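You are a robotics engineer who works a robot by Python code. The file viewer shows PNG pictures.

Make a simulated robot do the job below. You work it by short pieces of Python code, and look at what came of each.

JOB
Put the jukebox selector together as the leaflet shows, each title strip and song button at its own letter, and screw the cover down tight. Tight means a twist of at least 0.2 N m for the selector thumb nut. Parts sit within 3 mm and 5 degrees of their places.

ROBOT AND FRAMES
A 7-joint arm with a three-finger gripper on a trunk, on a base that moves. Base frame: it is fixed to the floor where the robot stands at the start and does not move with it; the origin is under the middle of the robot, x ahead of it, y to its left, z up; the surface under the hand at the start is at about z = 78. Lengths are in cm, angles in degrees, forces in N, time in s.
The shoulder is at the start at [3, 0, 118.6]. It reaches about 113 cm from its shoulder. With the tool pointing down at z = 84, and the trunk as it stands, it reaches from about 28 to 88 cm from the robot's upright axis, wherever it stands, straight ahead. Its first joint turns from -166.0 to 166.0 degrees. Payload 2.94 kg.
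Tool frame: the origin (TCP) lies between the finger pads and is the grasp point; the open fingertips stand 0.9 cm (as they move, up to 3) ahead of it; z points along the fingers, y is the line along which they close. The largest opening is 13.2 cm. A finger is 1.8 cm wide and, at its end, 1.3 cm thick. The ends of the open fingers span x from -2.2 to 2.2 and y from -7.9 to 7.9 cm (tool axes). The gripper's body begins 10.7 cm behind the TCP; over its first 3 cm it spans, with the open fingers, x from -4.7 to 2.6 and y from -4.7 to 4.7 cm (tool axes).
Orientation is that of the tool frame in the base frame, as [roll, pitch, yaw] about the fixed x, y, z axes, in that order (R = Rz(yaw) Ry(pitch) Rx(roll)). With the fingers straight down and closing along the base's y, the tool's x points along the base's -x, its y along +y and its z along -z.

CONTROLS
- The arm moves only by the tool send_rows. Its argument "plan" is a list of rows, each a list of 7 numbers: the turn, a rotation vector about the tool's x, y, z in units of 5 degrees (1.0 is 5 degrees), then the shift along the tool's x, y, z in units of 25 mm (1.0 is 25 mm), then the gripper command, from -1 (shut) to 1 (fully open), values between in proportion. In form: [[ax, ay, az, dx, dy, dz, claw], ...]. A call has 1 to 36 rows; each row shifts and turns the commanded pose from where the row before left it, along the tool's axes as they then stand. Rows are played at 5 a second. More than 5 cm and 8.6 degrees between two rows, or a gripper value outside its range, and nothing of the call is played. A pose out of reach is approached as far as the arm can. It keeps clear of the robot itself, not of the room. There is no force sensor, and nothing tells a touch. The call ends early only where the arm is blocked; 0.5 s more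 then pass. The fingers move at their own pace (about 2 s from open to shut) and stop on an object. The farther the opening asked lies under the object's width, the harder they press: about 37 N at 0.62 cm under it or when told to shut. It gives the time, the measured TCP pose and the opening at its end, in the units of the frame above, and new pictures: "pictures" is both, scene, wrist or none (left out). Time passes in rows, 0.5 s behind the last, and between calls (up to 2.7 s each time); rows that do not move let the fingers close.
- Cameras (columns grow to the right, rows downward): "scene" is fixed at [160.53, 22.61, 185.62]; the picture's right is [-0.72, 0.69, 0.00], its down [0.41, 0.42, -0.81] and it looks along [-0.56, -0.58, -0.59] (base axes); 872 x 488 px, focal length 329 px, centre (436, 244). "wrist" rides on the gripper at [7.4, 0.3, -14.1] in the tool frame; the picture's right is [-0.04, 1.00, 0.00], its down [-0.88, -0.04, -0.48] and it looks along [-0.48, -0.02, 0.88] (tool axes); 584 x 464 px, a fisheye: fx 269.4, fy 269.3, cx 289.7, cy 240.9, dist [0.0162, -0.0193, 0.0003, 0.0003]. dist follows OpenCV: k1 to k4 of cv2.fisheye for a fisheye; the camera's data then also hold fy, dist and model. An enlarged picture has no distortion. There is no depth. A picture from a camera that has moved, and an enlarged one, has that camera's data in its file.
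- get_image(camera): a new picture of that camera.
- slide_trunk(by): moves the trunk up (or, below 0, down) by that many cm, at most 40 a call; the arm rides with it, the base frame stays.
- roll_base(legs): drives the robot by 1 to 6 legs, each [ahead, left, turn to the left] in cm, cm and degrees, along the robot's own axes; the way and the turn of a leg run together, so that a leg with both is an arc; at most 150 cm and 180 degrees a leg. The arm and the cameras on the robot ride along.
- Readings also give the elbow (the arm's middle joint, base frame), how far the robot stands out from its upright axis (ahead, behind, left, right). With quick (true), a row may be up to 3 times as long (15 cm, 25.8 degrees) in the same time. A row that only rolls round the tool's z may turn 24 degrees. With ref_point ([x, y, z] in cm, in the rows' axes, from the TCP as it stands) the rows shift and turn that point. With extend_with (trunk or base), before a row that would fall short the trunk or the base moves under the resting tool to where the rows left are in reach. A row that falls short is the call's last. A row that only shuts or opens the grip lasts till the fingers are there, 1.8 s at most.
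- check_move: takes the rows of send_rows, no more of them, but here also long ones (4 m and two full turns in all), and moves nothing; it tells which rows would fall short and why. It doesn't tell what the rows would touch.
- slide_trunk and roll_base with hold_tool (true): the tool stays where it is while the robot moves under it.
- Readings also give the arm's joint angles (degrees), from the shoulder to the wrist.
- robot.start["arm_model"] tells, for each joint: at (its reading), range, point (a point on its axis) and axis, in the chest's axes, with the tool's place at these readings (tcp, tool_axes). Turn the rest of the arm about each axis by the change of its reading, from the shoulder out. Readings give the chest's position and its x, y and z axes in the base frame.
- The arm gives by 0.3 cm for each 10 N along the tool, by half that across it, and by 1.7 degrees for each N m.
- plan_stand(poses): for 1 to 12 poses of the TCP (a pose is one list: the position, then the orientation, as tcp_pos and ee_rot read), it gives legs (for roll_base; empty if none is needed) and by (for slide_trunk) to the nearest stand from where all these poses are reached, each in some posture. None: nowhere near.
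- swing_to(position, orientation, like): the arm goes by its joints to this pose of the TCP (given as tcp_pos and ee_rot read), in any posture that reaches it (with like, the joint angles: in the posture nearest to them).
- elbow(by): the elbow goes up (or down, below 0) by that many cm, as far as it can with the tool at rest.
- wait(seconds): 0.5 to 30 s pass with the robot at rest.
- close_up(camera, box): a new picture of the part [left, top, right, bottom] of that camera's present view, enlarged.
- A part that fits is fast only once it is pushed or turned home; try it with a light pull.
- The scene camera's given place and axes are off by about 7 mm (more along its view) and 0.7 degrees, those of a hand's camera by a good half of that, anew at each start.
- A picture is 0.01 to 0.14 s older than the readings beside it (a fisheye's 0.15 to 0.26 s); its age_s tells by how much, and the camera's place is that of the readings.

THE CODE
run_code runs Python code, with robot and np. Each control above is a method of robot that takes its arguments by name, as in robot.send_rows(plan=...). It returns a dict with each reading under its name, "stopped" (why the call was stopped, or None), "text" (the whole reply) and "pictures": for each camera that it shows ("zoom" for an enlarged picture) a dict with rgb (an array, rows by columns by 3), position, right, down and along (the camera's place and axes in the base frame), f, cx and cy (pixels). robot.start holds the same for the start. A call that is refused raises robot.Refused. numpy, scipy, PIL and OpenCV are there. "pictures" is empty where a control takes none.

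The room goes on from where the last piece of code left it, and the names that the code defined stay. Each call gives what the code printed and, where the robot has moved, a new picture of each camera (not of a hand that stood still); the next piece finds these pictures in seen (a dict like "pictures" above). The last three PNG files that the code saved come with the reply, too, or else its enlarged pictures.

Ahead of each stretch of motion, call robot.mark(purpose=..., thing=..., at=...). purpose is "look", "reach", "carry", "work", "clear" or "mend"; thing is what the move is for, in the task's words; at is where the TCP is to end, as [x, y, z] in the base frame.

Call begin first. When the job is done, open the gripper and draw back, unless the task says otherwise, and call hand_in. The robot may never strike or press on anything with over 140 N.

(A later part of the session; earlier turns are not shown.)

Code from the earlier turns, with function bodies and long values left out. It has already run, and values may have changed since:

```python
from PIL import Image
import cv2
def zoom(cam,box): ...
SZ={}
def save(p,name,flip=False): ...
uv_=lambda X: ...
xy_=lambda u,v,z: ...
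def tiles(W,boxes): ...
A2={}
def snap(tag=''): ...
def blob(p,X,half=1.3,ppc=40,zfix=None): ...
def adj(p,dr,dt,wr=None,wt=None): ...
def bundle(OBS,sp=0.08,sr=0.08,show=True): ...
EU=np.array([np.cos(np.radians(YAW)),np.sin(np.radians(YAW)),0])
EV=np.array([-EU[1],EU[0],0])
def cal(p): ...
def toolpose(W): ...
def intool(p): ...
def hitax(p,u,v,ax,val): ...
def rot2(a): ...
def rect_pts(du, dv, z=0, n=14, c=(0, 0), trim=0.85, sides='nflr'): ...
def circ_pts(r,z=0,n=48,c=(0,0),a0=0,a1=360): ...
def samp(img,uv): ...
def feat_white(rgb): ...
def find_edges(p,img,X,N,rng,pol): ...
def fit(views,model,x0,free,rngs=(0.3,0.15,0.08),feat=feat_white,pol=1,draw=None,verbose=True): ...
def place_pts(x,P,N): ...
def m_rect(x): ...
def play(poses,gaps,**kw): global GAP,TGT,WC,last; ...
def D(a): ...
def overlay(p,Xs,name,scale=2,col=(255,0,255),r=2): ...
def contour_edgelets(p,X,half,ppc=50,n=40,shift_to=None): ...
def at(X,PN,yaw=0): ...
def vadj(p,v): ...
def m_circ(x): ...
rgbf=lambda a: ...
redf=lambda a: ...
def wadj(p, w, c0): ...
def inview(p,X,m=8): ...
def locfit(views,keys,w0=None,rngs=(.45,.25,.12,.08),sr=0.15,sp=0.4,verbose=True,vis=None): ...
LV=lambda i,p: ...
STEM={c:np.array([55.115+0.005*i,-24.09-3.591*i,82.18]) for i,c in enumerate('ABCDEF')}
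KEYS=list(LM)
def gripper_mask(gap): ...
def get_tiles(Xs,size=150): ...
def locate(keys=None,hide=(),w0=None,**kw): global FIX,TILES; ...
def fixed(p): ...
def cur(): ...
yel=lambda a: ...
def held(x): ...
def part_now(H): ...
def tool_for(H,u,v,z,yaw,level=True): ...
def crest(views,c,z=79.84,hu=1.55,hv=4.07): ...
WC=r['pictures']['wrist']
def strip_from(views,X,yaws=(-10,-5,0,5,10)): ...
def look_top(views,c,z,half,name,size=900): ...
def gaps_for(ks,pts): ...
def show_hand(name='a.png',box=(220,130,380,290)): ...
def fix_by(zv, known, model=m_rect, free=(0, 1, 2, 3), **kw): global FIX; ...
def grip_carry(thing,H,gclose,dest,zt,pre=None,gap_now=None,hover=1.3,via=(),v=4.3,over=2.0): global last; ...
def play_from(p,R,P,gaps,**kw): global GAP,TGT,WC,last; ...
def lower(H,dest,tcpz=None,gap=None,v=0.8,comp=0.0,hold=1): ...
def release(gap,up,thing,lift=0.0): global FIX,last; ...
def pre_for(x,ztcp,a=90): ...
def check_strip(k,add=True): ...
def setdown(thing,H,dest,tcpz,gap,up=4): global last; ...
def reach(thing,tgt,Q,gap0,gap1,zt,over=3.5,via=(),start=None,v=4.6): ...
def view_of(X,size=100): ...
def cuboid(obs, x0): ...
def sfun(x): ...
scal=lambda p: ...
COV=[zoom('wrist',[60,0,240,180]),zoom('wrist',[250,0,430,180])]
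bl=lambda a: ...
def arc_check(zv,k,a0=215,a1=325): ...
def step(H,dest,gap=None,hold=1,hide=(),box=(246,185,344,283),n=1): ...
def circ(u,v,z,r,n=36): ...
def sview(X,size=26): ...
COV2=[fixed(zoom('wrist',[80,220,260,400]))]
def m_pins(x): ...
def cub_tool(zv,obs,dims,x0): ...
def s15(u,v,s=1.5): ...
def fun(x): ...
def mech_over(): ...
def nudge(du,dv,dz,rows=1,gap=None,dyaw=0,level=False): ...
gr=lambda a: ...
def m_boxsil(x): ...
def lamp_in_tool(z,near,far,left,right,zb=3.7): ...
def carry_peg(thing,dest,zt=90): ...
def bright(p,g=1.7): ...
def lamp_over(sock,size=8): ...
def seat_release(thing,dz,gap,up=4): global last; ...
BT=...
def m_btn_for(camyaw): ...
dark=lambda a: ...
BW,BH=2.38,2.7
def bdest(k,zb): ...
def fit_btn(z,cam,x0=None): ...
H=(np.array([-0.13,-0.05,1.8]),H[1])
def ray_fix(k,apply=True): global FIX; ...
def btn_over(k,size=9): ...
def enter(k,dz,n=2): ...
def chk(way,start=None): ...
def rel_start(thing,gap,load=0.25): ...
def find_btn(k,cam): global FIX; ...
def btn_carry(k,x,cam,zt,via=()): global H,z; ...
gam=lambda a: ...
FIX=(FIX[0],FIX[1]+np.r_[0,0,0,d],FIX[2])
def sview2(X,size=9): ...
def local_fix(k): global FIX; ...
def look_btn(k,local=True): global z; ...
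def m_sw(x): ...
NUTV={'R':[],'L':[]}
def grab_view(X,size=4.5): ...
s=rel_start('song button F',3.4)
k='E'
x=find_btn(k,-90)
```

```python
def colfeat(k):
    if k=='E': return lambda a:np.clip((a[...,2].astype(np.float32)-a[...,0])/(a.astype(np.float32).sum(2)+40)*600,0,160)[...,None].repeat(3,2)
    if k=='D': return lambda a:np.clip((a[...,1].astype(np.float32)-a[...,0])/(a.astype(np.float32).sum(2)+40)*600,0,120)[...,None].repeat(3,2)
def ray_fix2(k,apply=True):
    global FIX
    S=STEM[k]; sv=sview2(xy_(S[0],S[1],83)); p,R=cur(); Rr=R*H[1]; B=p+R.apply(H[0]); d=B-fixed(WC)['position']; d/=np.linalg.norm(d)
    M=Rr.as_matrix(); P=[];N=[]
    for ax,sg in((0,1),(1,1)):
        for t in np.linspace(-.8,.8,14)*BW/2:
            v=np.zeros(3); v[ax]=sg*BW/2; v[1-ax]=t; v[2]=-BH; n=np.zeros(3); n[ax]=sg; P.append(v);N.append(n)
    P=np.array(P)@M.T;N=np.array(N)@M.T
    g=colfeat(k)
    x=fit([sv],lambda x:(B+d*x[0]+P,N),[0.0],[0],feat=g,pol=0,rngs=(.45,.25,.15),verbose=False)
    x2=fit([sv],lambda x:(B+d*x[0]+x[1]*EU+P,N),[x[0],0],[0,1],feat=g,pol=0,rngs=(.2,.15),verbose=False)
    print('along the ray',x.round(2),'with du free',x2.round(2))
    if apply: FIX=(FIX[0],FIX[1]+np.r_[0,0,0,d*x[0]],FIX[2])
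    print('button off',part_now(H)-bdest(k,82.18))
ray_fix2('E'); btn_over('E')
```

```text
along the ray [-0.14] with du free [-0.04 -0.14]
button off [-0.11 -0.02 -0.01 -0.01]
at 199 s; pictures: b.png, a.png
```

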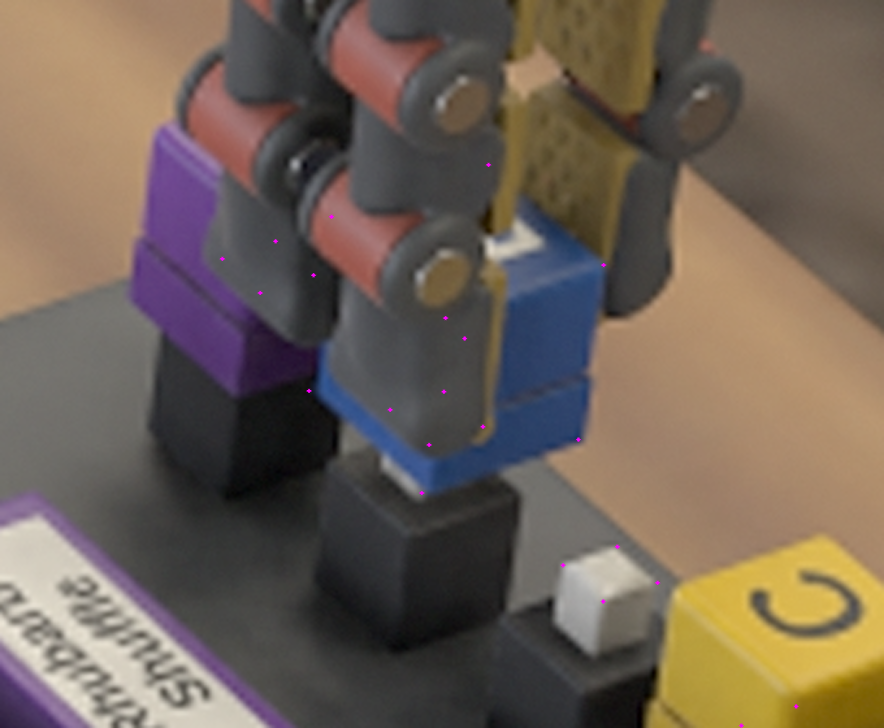

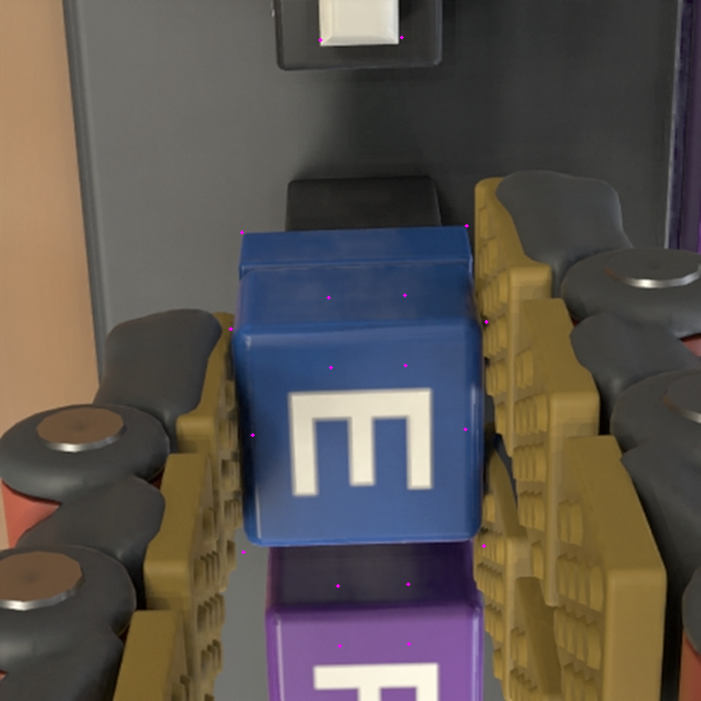

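```python
o=part_now(H)-bdest('E',82.18); d=np.array([-0.12,0.11,0.06])-o[:3]
FIX=(FIX[0],FIX[1]+np.r_[0,0,0,d[0]*EU+d[1]*EV+np.array([0,0,d[2]])],FIX[2])
print(part_now(H)-bdest('E',82.18))
enter('E',0.5); locate(hide=['sE']); z=show_hand(box=(246,170,344,268)); ray_fix2('E'); btn_over('E')
```

```text
[-0.12  0.11  0.06 -0.01]
t 199.9 uvz [ 55.18 -38.67  86.46] err cam [-0.02 -0.08  0.4 ] read [0.05 0.29 0.43] rerr [-0.13  0.1  -0.04] [-0.07  0.18 -0.02] gap 2.39 stopped None j [47.6, 6.2, 46.6, 108.4, -0.5, 19.0, 59.7]
loc rot [ 0.19  0.03 -0.05] shift uvz [0.14 0.11 0.03] {'sD': '24/24', 'lC': '40/40', 'lB': '40/40', 'lF': '25/25', 'lA': '40/40', 'lE': '40/40', 'lD': '40/40'}
 true uvz [ 55.29 -38.52  86.46] vs target [0.08 0.07 0.4 ] tilt/yaw [ 0.02  0.14 -0.09]
along the ray [0.35] with du free [ 0.41 -0.06]
button off [ 0.08 -0.08 -0.35 -0.1 ]
at 200 s; pictures: scene, wrist, b.png, a.png
```

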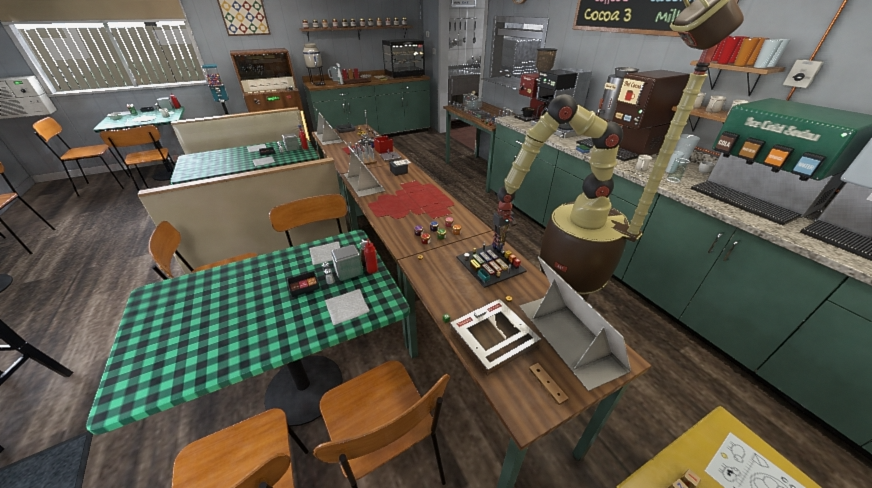

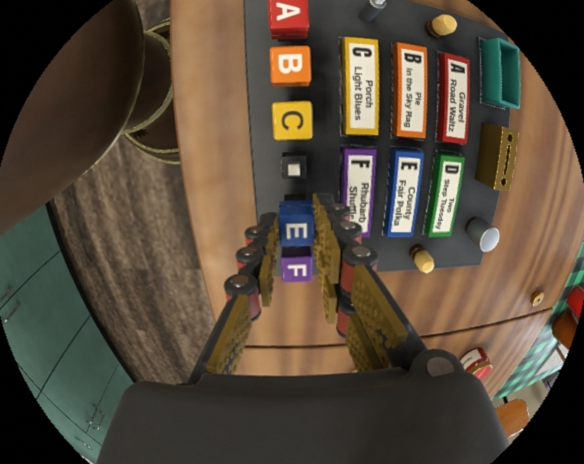

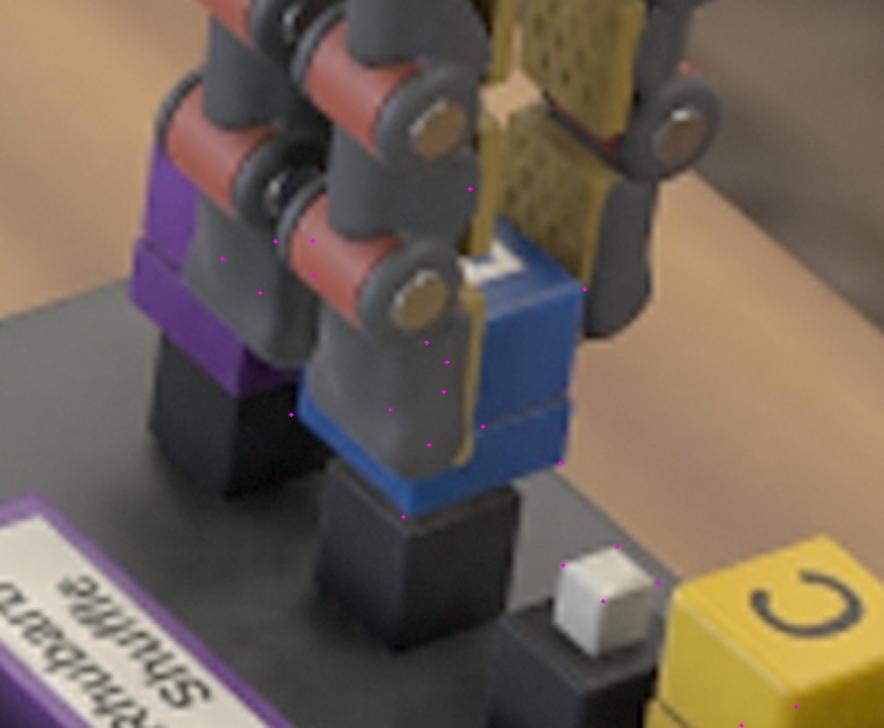

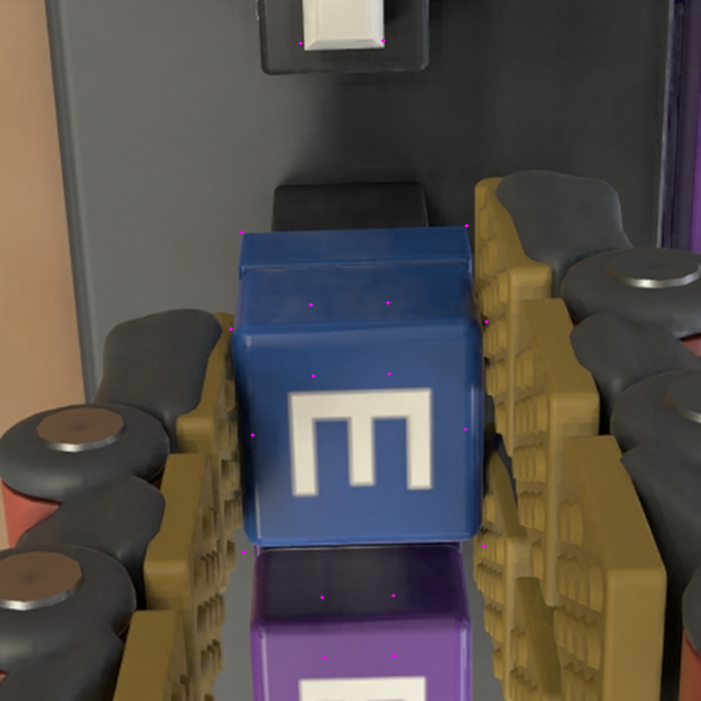

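```python
robot.mark(purpose='work',thing='song button E',at=(cur()[0]-[0,0,0.45]).tolist())
nudge(-0.03,0,-0.75,rows=2); locate(hide=['sE']); z=show_hand(box=(246,170,344,268)); ray_fix2('E'); btn_over('E')
NUTV['R'].append(view_of(xy_(93.5,-53.5,78.8),80))
STUDL2=[view_of(xy_(61.09,-22.38,83.5),80)]
```

```text
t 200.7 uvz [ 55.16 -38.63  85.77] err cam [-0.1   0.03  0.38] read [0.08 0.31 0.46] rerr [ 0.05 -0.07  0.02] [-0.07 -0.08 -0.03] gap 2.39 stopped None j [47.7, 7.0, 47.0, 108.0, -0.3, 18.2, 59.4]
loc rot [ 0.07  0.17 -0.05] shift uvz [ 0.19  0.08 -0.04] {'sD': '24/24', 'lC': '40/40', 'lB': '40/40', 'lF': '25/25', 'lA': '40/40', 'lE': '40/40', 'lD': '40/40'}
 true uvz [ 55.29 -38.55  85.73] vs target [0.04 0.12 0.33] tilt/yaw [ 0.08  0.13 -0.02]
along the ray [0.11] with du free [ 0.14 -0.03]
button off [ 0.08 -0.   -0.86 -0.12]
at 201 s; pictures: scene, wrist, b.png, a.png
```

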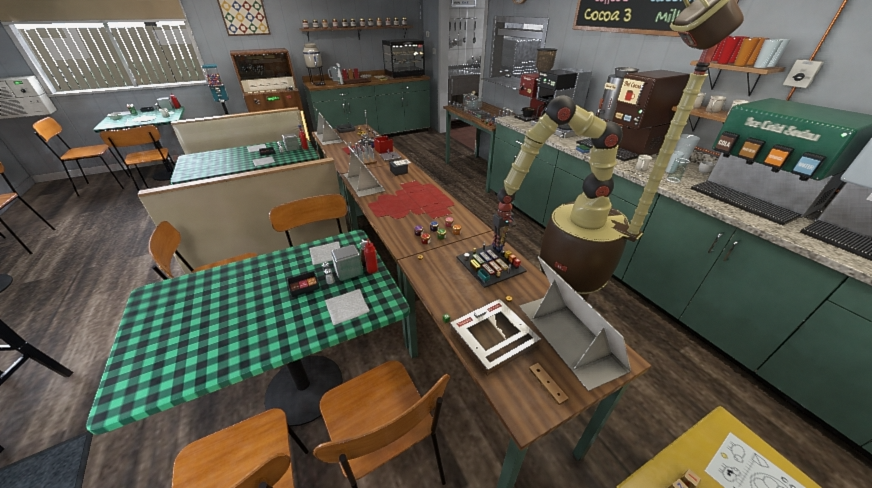

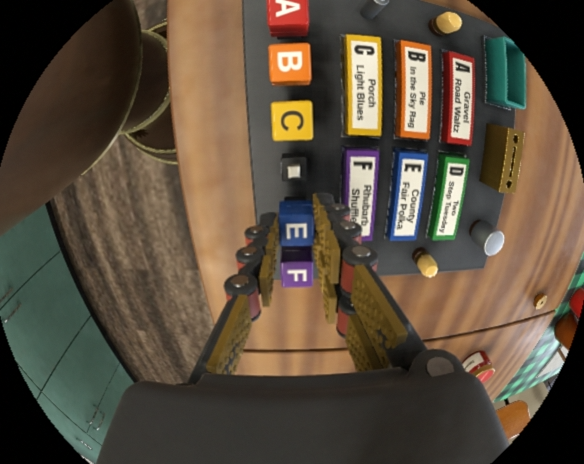

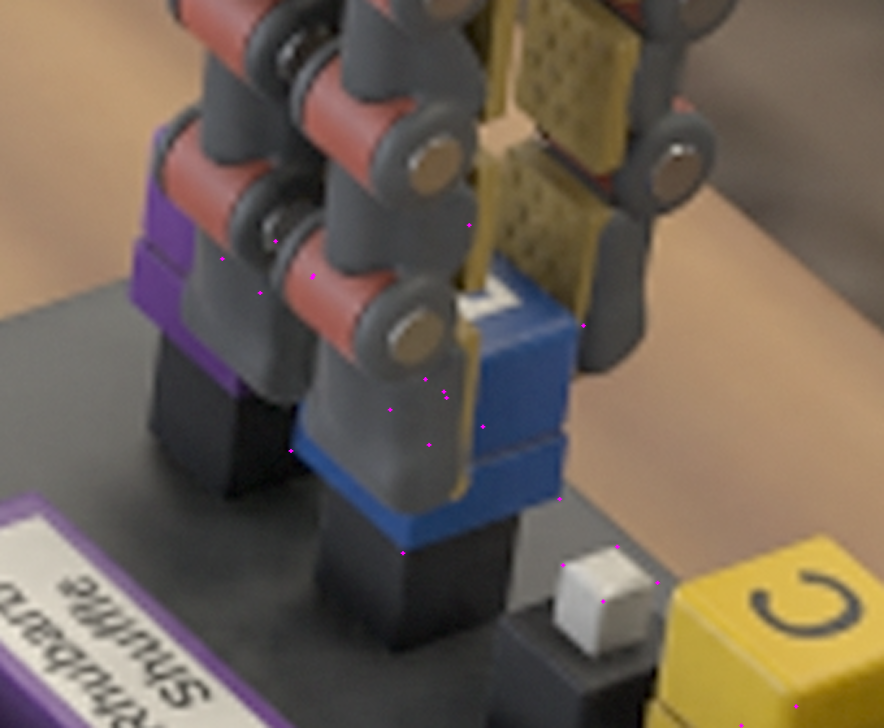

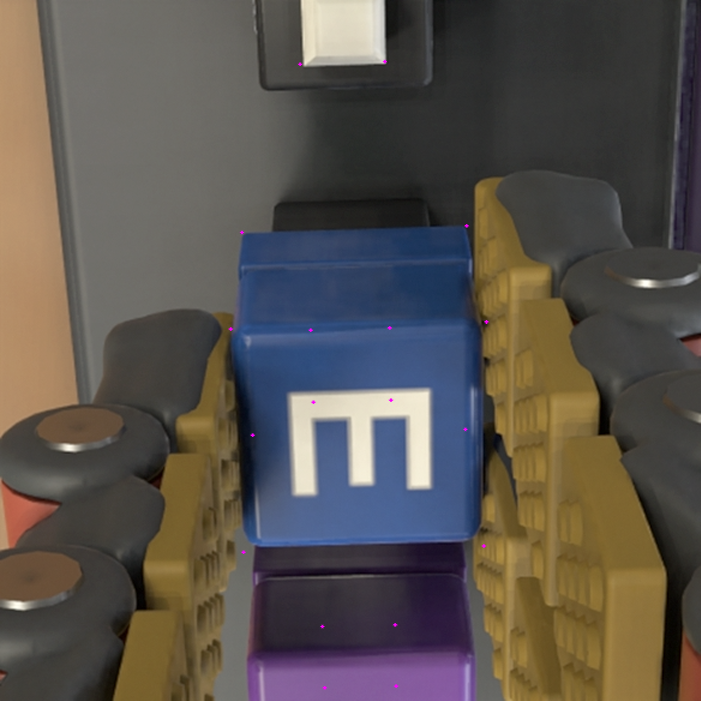

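```python
for n,v in [('COV',COV),('COV2',COV2),('SZ',SZ['cover']),('A2',A2['cover'])]:
    if isinstance(v,list): print(n,len(v),[ (uv_(q['position']),q['rgb'].shape,q['f']) for q in v])
    else: print(n,uv_(v['position']),v['rgb'].shape,v['f'])
```

```text
COV 2 [(array([83.12, 16.64, 99.98]), (584, 584, 3), 298.7), (array([83.12, 16.64, 99.98]), (584, 584, 3), 471.2)]
COV2 1 [(array([ 97.7 , -22.21,  97.39]), (584, 584, 3), 543.9)]
SZ [146.87  68.63 185.62] (488, 872, 3) 1909.9
A2 [ 50.49 -40.44 115.48] (584, 584, 3) 861.4
at 201 s; pictures: none, as the robot has not moved
```

```python
SC=sview(xy_(87,2,81),52); save(SC,'a.png')
Image.fromarray(cv2.resize(SC['rgb'],None,fx=1.5,fy=1.5,interpolation=cv2.INTER_CUBIC)).save('a.png')
Image.fromarray(np.hstack([COV[0]['rgb'],COV[1]['rgb'],COV2[0]['rgb']])).save('b.png')
look_top([SC,LV(2,A2['cover'])],(87,2),81.85,17,'c.png',size=850)
```

```text
at 201 s; pictures: a.png, b.png, c.png
```

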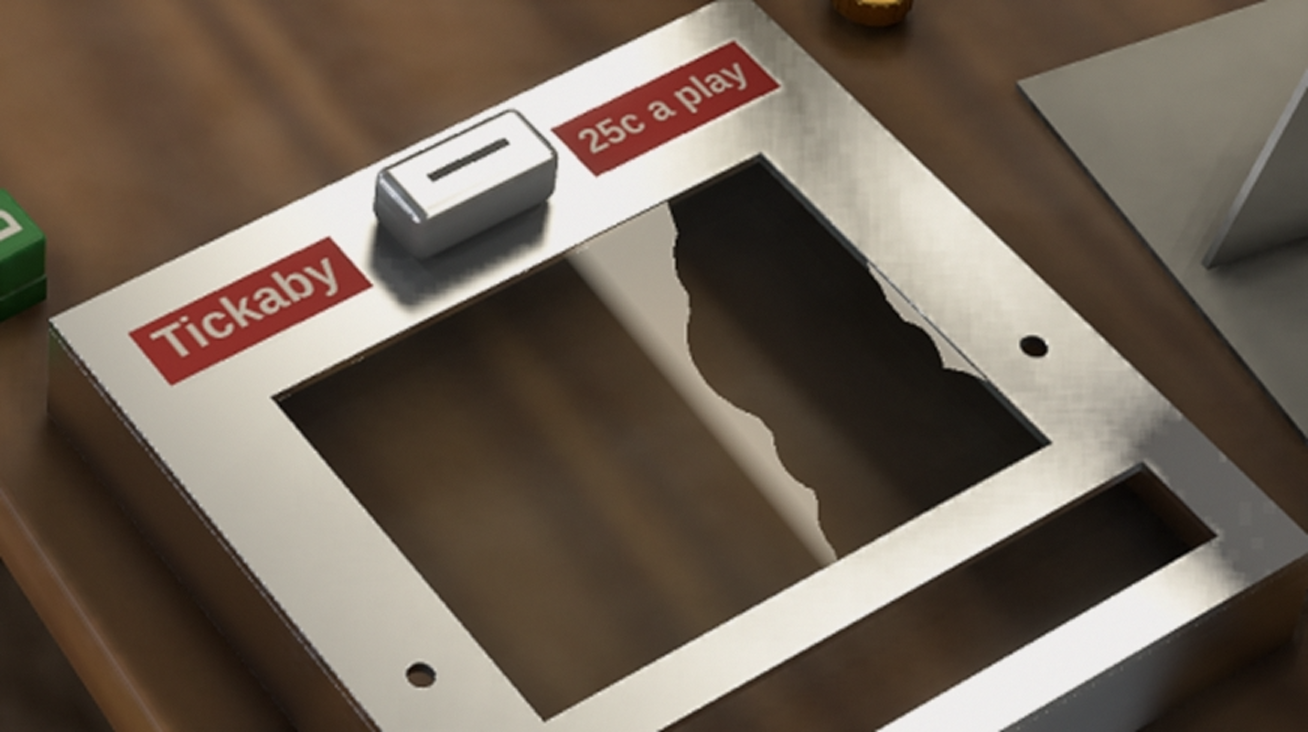

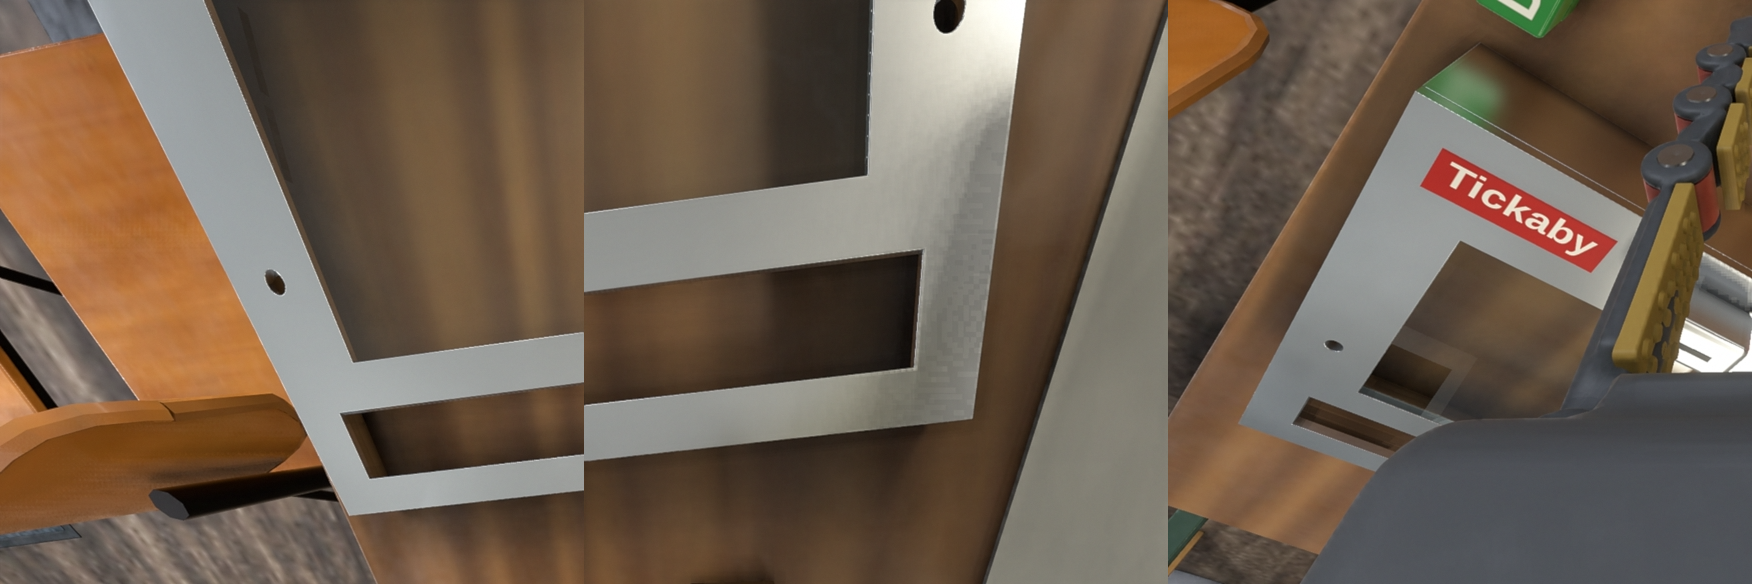

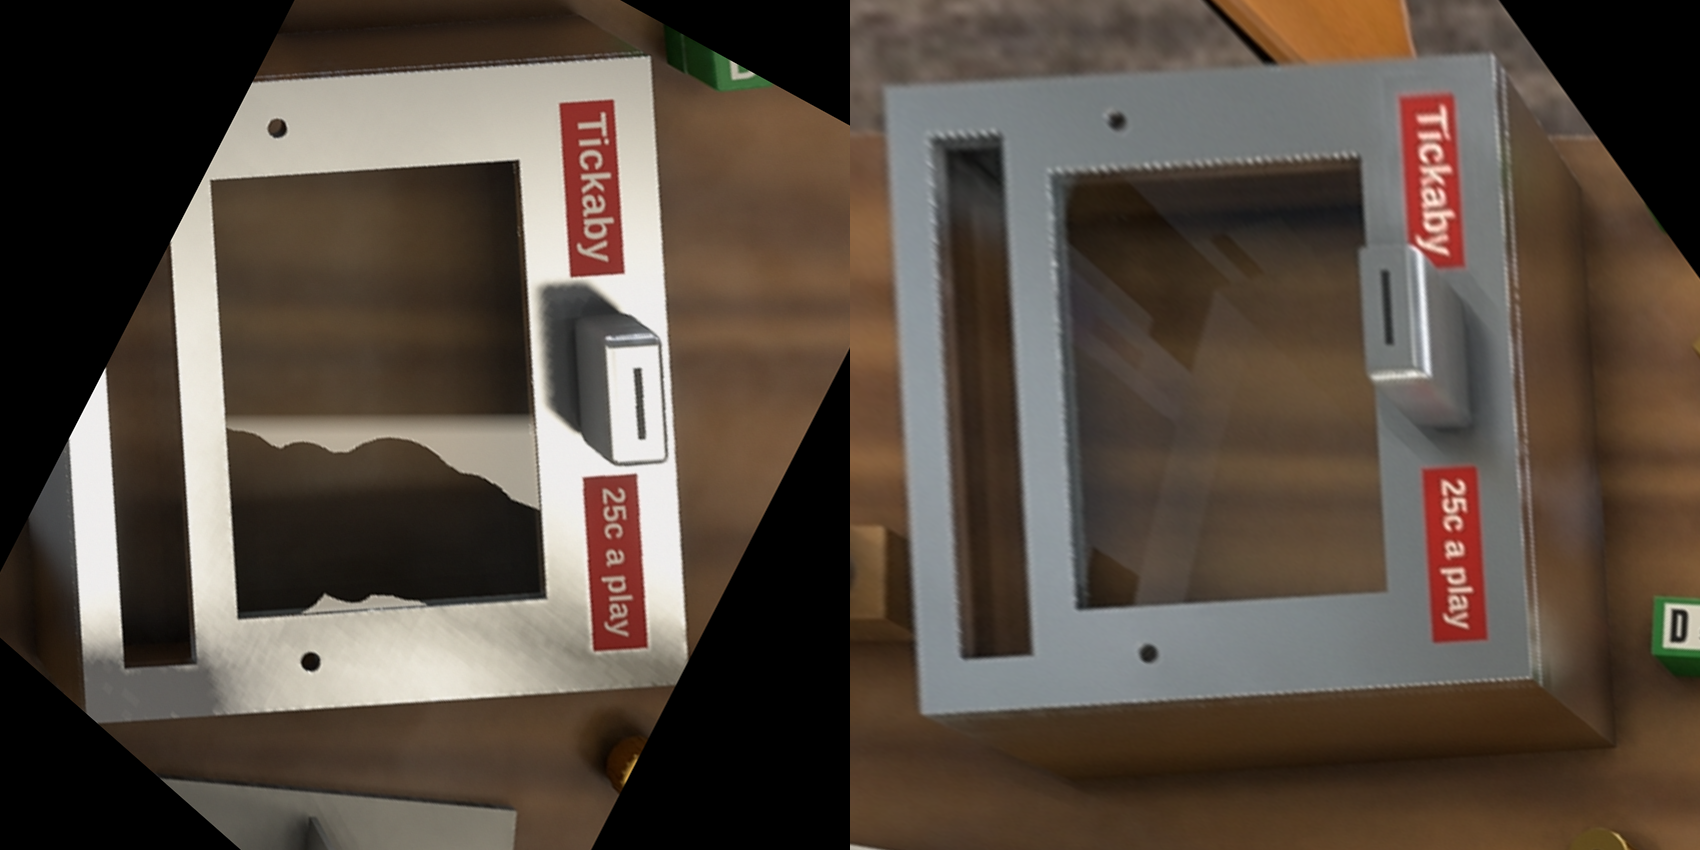

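```python
s=rel_start('song button E',3.4); KEYS.remove('sE')
k='D'; x=BT[k]
reach('song button D',xy_(x[0],x[1],83.2),D(x[3]-90),3.4,3.9,89.3,start=s)
z=show_hand(box=(246,180,344,278)); x=find_btn(k,-90); print(x)
```

```text
released, gap 3.4 t 201.8
t 206.3 uvz [100.63 -11.4   83.59] err cam [-0.17  0.1   0.39] rerr [-0.57 -0.44  0.26] gap 3.92 stopped None j [12.1, 61.0, 17.6, 44.1, -0.5, 56.3, 90.1]
fit [100.97 -11.47  80.74   6.46   2.38   2.7 ] med res 0.38 inl 39 / 41
tool [100.46 -11.43  83.65] button in tool [-0.08  0.3   2.85]
[100.8  -11.5   80.8    6.46   2.38   2.7 ]
at 206 s; pictures: scene, wrist, a.png, c.png
```

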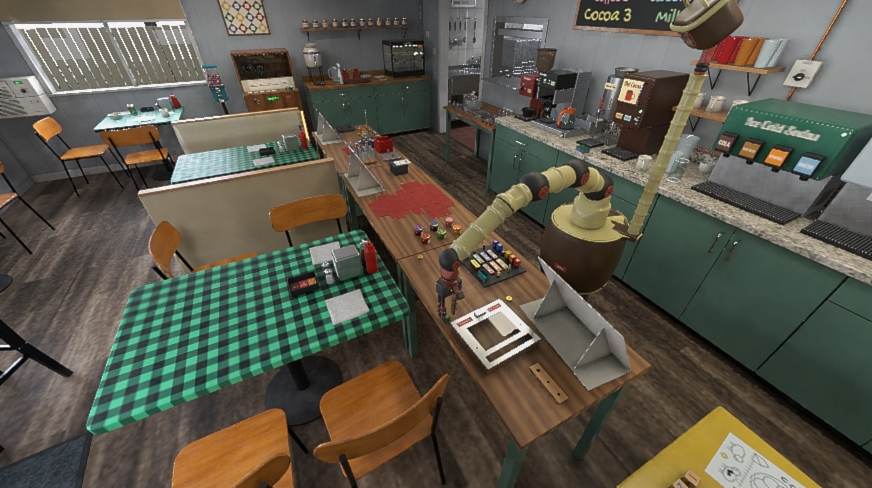

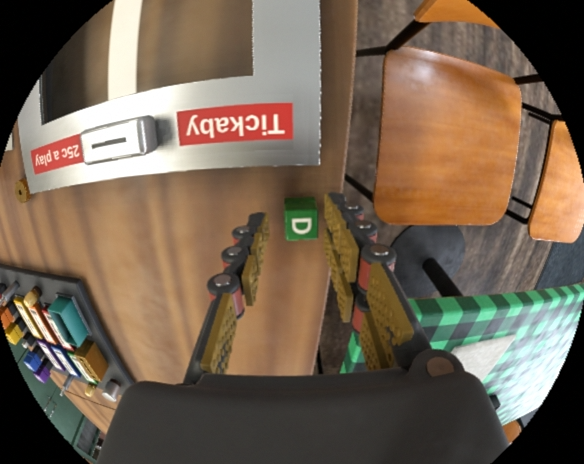

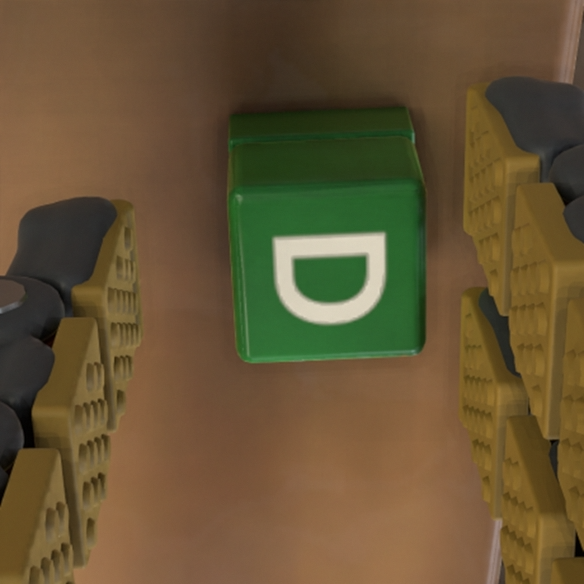

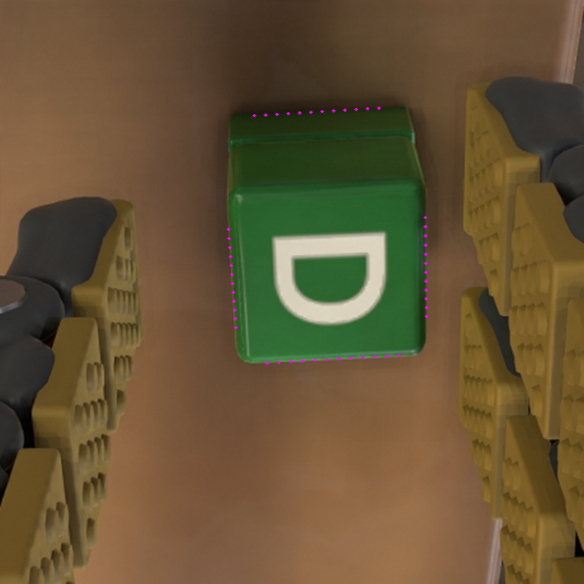

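```python
COV3=[fixed(zoom('wrist',[65,85,175,195])),fixed(zoom('wrist',[160,50,340,230])),fixed(zoom('wrist',[0,120,110,230]))]
x[3]=5.8
btn_carry('D',x,-90,90.3)
```

```text
gap after closing 2.38
t 212.9 uvz [ 55.42 -34.73  87.6 ] err cam [ 0.29  0.14 -0.03] rerr [-0.07  0.06  0.19] gap 2.38 stopped None j [42.5, 2.7, 46.9, 111.4, -0.2, 18.8, 64.8]
loc rot [ 0.15  0.04 -0.16] shift uvz [0.16 0.12 0.04] {'lC': '40/40', 'lB': '40/40', 'lF': '9/12', 'lA': '40/40', 'lE': '26/26', 'lD': '40/40'}
 true uvz [ 55.53 -34.58  87.62] vs target [ 0.4   0.29 -0.01] tilt/yaw [0.05 0.12 0.03]
fit [ 55.47 -34.49  85.99  -0.16   2.38   2.7 ] med res 0.35 inl 37 / 48
in tool [ 0.09 -0.05  1.63]
along the ray [0.24] with du free [0.23 0.01]
button off [ 0.35  0.27  0.9  -0.16]
at 213 s; pictures: scene, wrist, c.png, b.png, a.png
```

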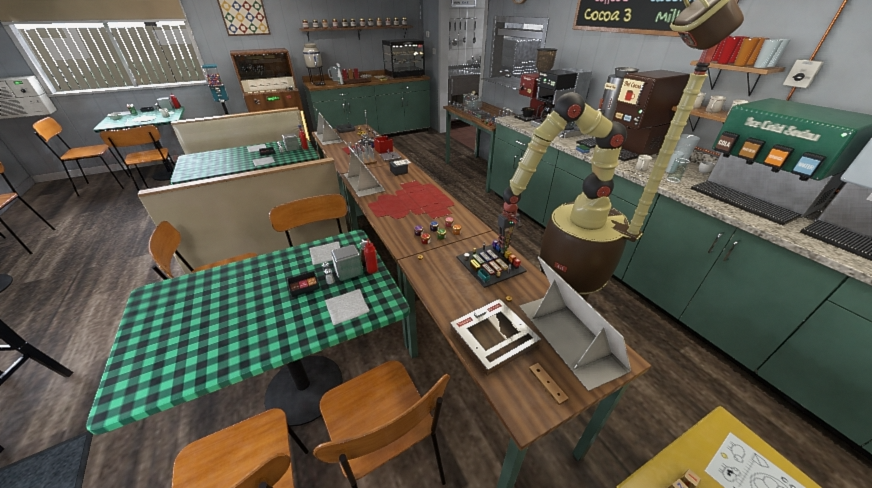

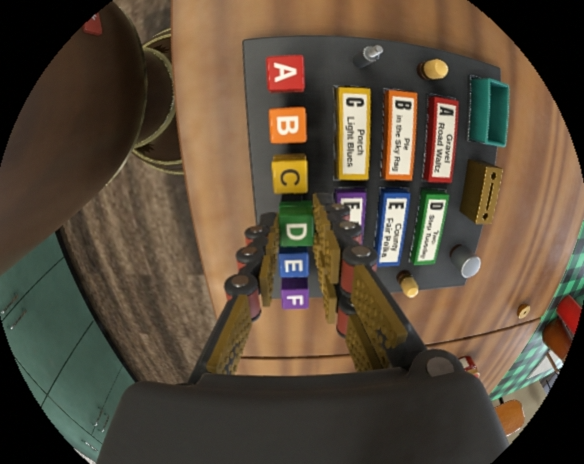

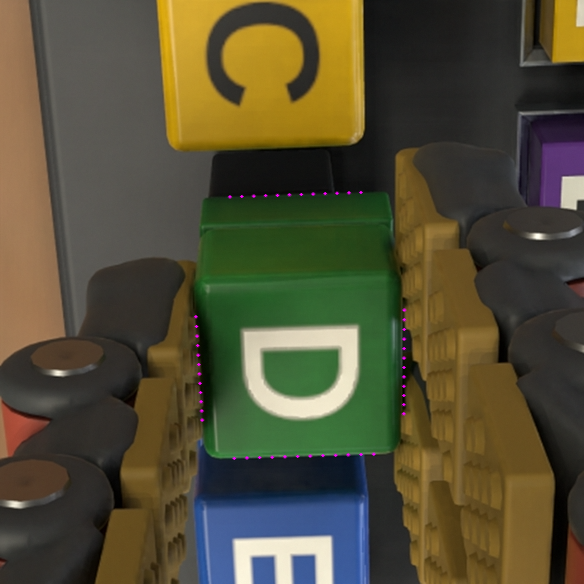

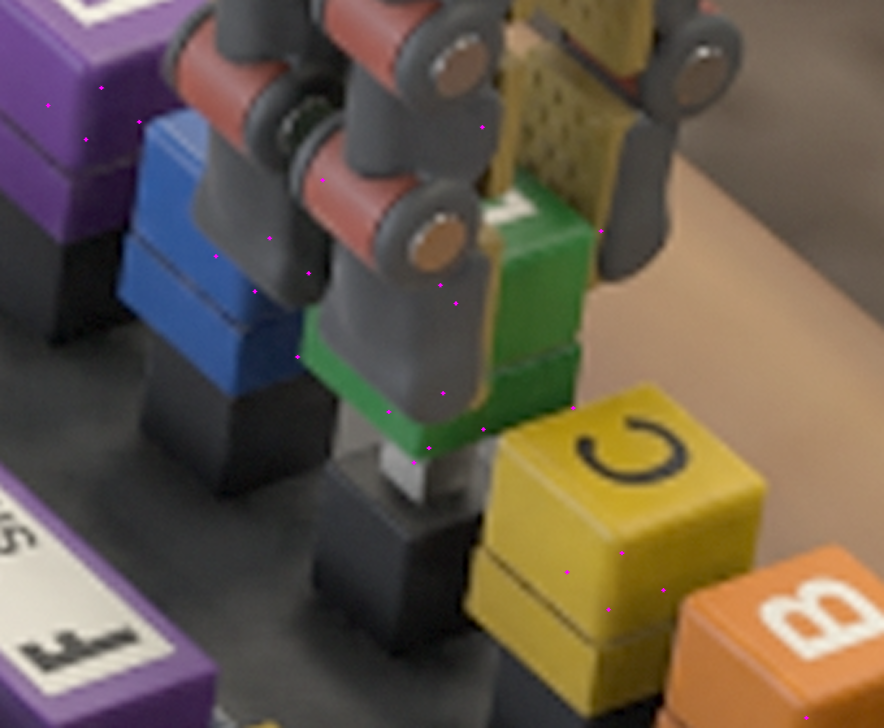

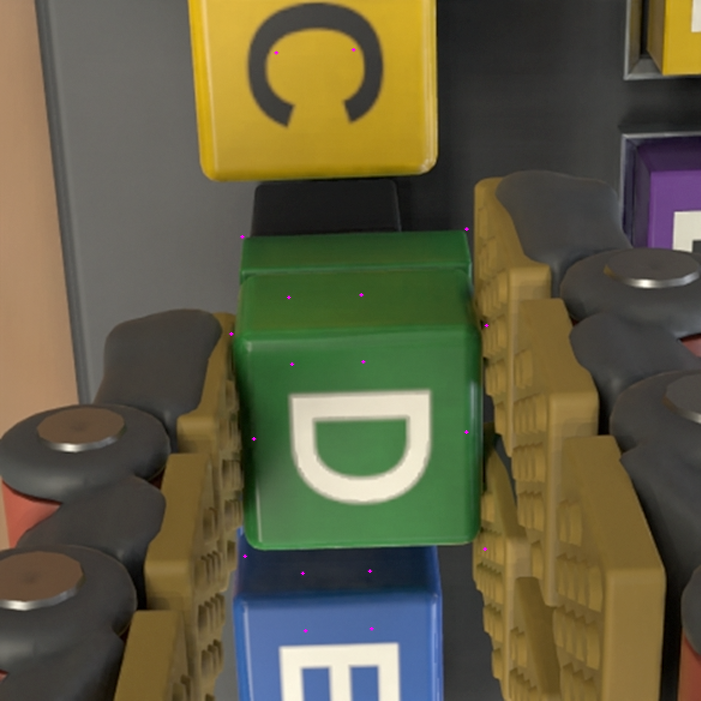

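```python
lower(H,bdest('D',82.45),comp=0.05); locate(hide=['sD']); z=show_hand(box=(246,170,344,268)); ray_fix2('D'); btn_over('D')
```

```text
t 213.6 uvz [ 54.96 -35.06  86.94] err cam [-0.22 -0.11  0.22] read [-0.1   0.29  0.27] rerr [-0.09  0.01 -0.05] [ 0.    0.   -0.16] gap 2.38 stopped None j [43.1, 3.3, 47.5, 111.3, -0.2, 17.7, 64.1]
loc rot [ 0.19  0.03 -0.1 ] shift uvz [0.41 0.24 0.15] {'lC': '40/40', 'lB': '40/40', 'lF': '6/13', 'lA': '40/40', 'lE': '28/28', 'lD': '40/40'}
 true uvz [ 55.34 -34.78  87.06] vs target [0.16 0.17 0.34] tilt/yaw [ 0.08  0.07 -0.15]
along the ray [0.22] with du free [ 0.38 -0.15]
button off [ 0.16  0.07  0.36 -0.15]
at 214 s; pictures: scene, wrist, b.png, a.png
```

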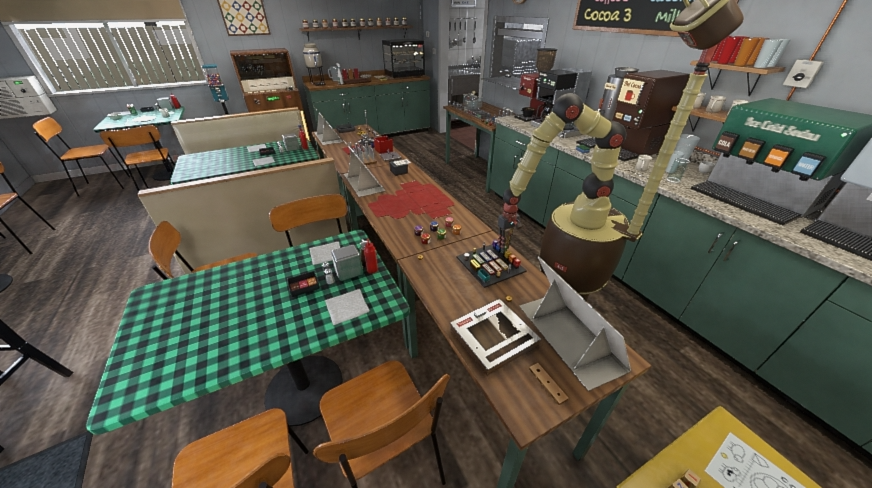

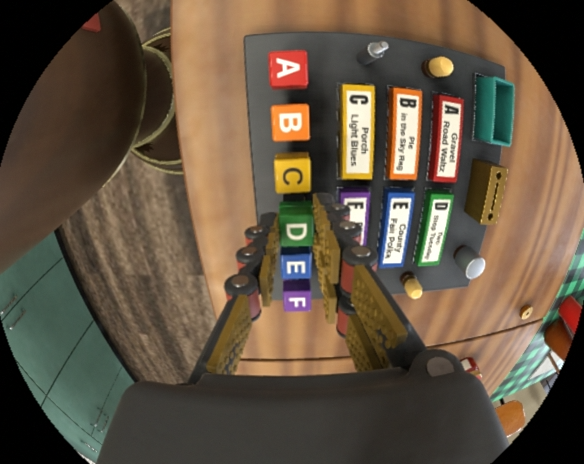

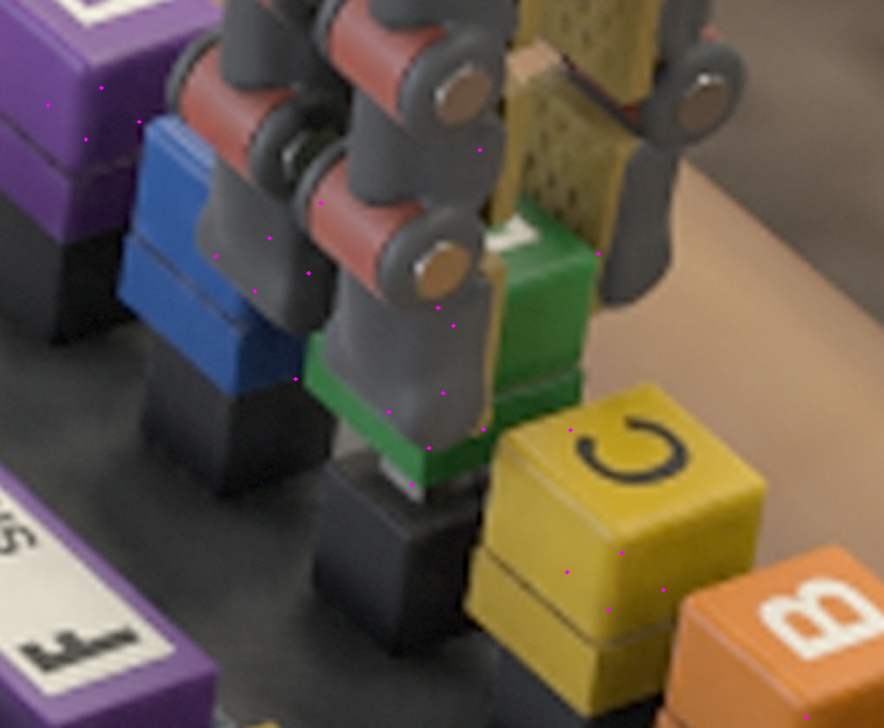

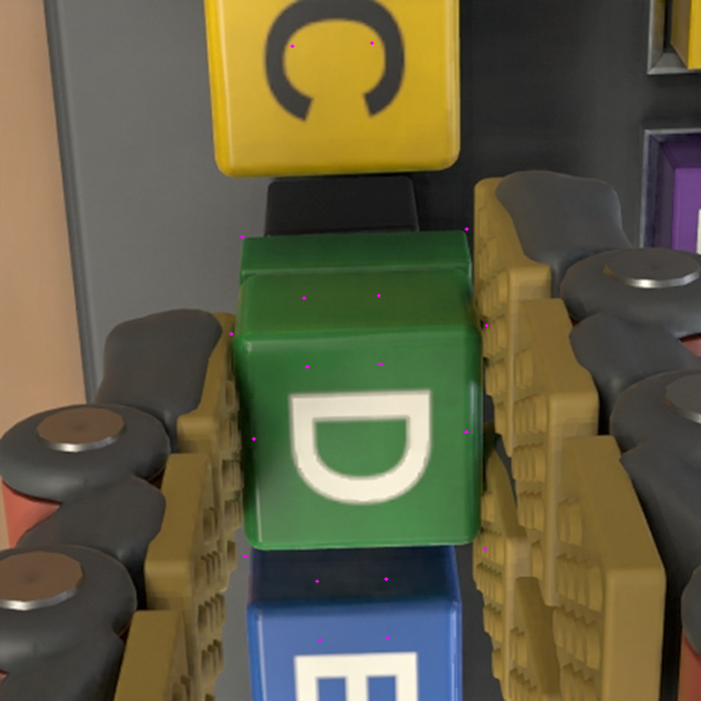

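```python
o=part_now(H)-bdest('D',82.18); d=np.array([0.13,0.12,0.37])-o[:3]
FIX=(FIX[0],FIX[1]+np.r_[0,0,0,d[0]*EU+d[1]*EV+np.array([0,0,d[2]])],FIX[2])
enter('D',0.75); locate(hide=['sD']); z=show_hand(box=(246,170,344,268)); ray_fix2('D'); btn_over('D')
```

```text
t 214.6 uvz [ 54.98 -35.05  86.14] err cam [-0.2  -0.1   0.01] read [-0.05  0.15  0.07] rerr [-0.24 -0.06  0.06] [-0.22 -0.11  0.09] gap 2.38 stopped None j [43.3, 4.0, 48.2, 110.9, -0.1, 16.6, 63.8]
loc rot [ 0.14  0.02 -0.07] shift uvz [0.19 0.08 0.1 ] {'lC': '40/40', 'lB': '40/40', 'lF': '10/13', 'lA': '40/40', 'lE': '28/28', 'lD': '40/40'}
 true uvz [ 55.15 -34.94  86.22] vs target [-0.04  0.01  0.1 ] tilt/yaw [-0.08 -0.07 -0.01]
along the ray [0.38] with du free [ 0.57 -0.17]
button off [-0.03 -0.16 -0.63 -0.16]
at 215 s; pictures: scene, wrist, b.png, a.png
```

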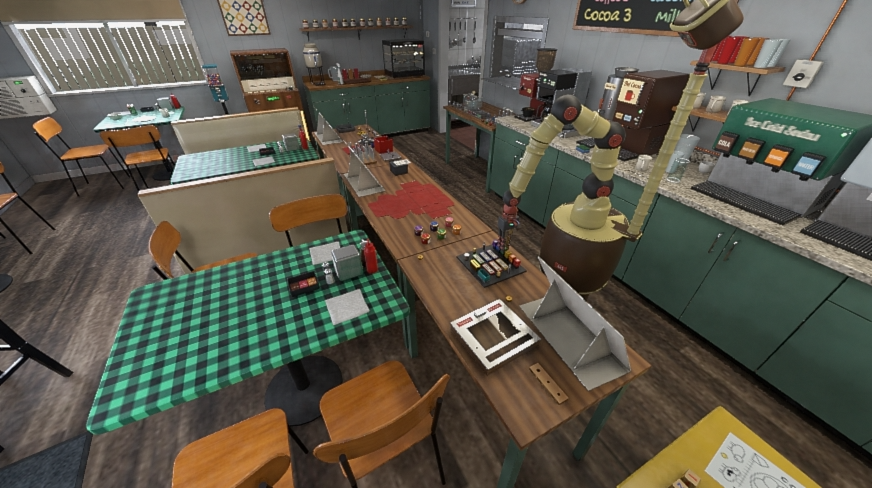

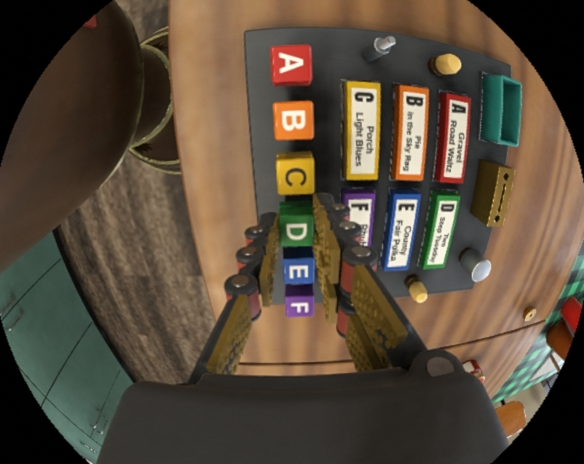

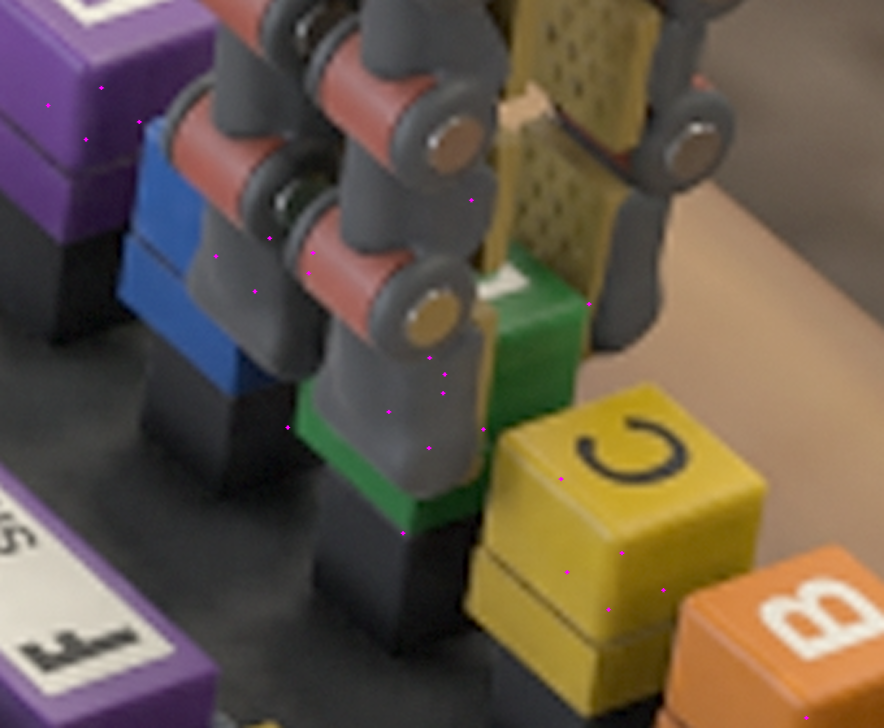

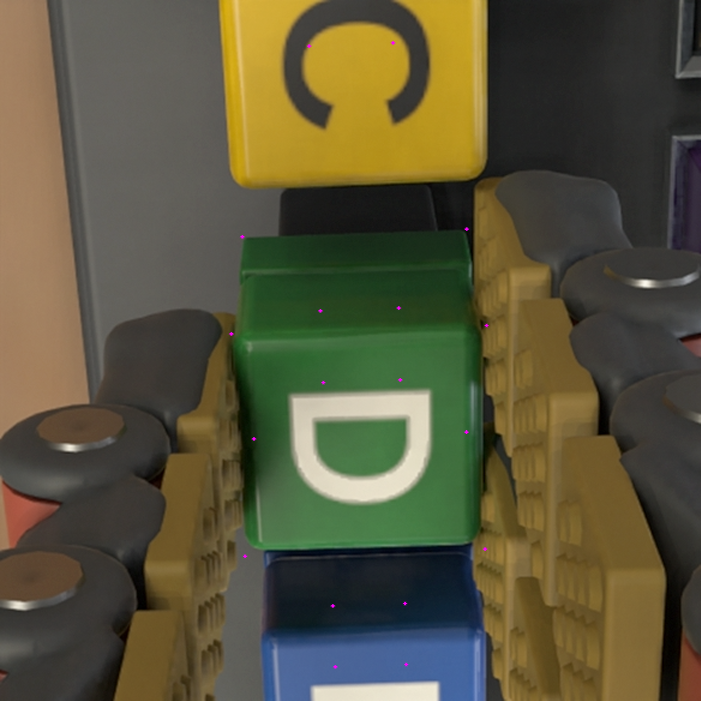

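```python
robot.mark(purpose='work',thing='song button D',at=(cur()[0]-[0,0,0.35]).tolist())
nudge(0.02,0,-0.65,rows=2); locate(hide=['sD']); z=show_hand(box=(246,170,344,268)); ray_fix2('D'); btn_over('D')
STUDL2.append(view_of(xy_(61.09,-22.38,83.5),80))
NUTV['R'].append(view_of(xy_(93.5,-53.5,78.8),80))
```

```text
t 215.2 uvz [ 55.08 -35.03  85.93] err cam [-0.08  0.08  0.7 ] read [0.13 0.4  0.79] rerr [-0.04  0.07  0.11] [-0.1   0.03  0.1 ] gap 2.38 stopped None j [43.3, 4.5, 48.3, 110.4, -0.2, 16.5, 63.9]
loc rot [ 0.14  0.01 -0.11] shift uvz [ 0.1   0.09 -0.1 ] {'lC': '40/40', 'lB': '40/40', 'lF': '12/13', 'lA': '40/40', 'lE': '27/27', 'lD': '40/40'}
 true uvz [ 55.16 -34.91  85.82] vs target [-0.01  0.2   0.59] tilt/yaw [0.07 0.1  0.  ]
along the ray [0.25] with du free [0.2  0.04]
button off [-0.03 -0.06 -0.92 -0.16]
at 215 s; pictures: scene, wrist, b.png, a.png
```

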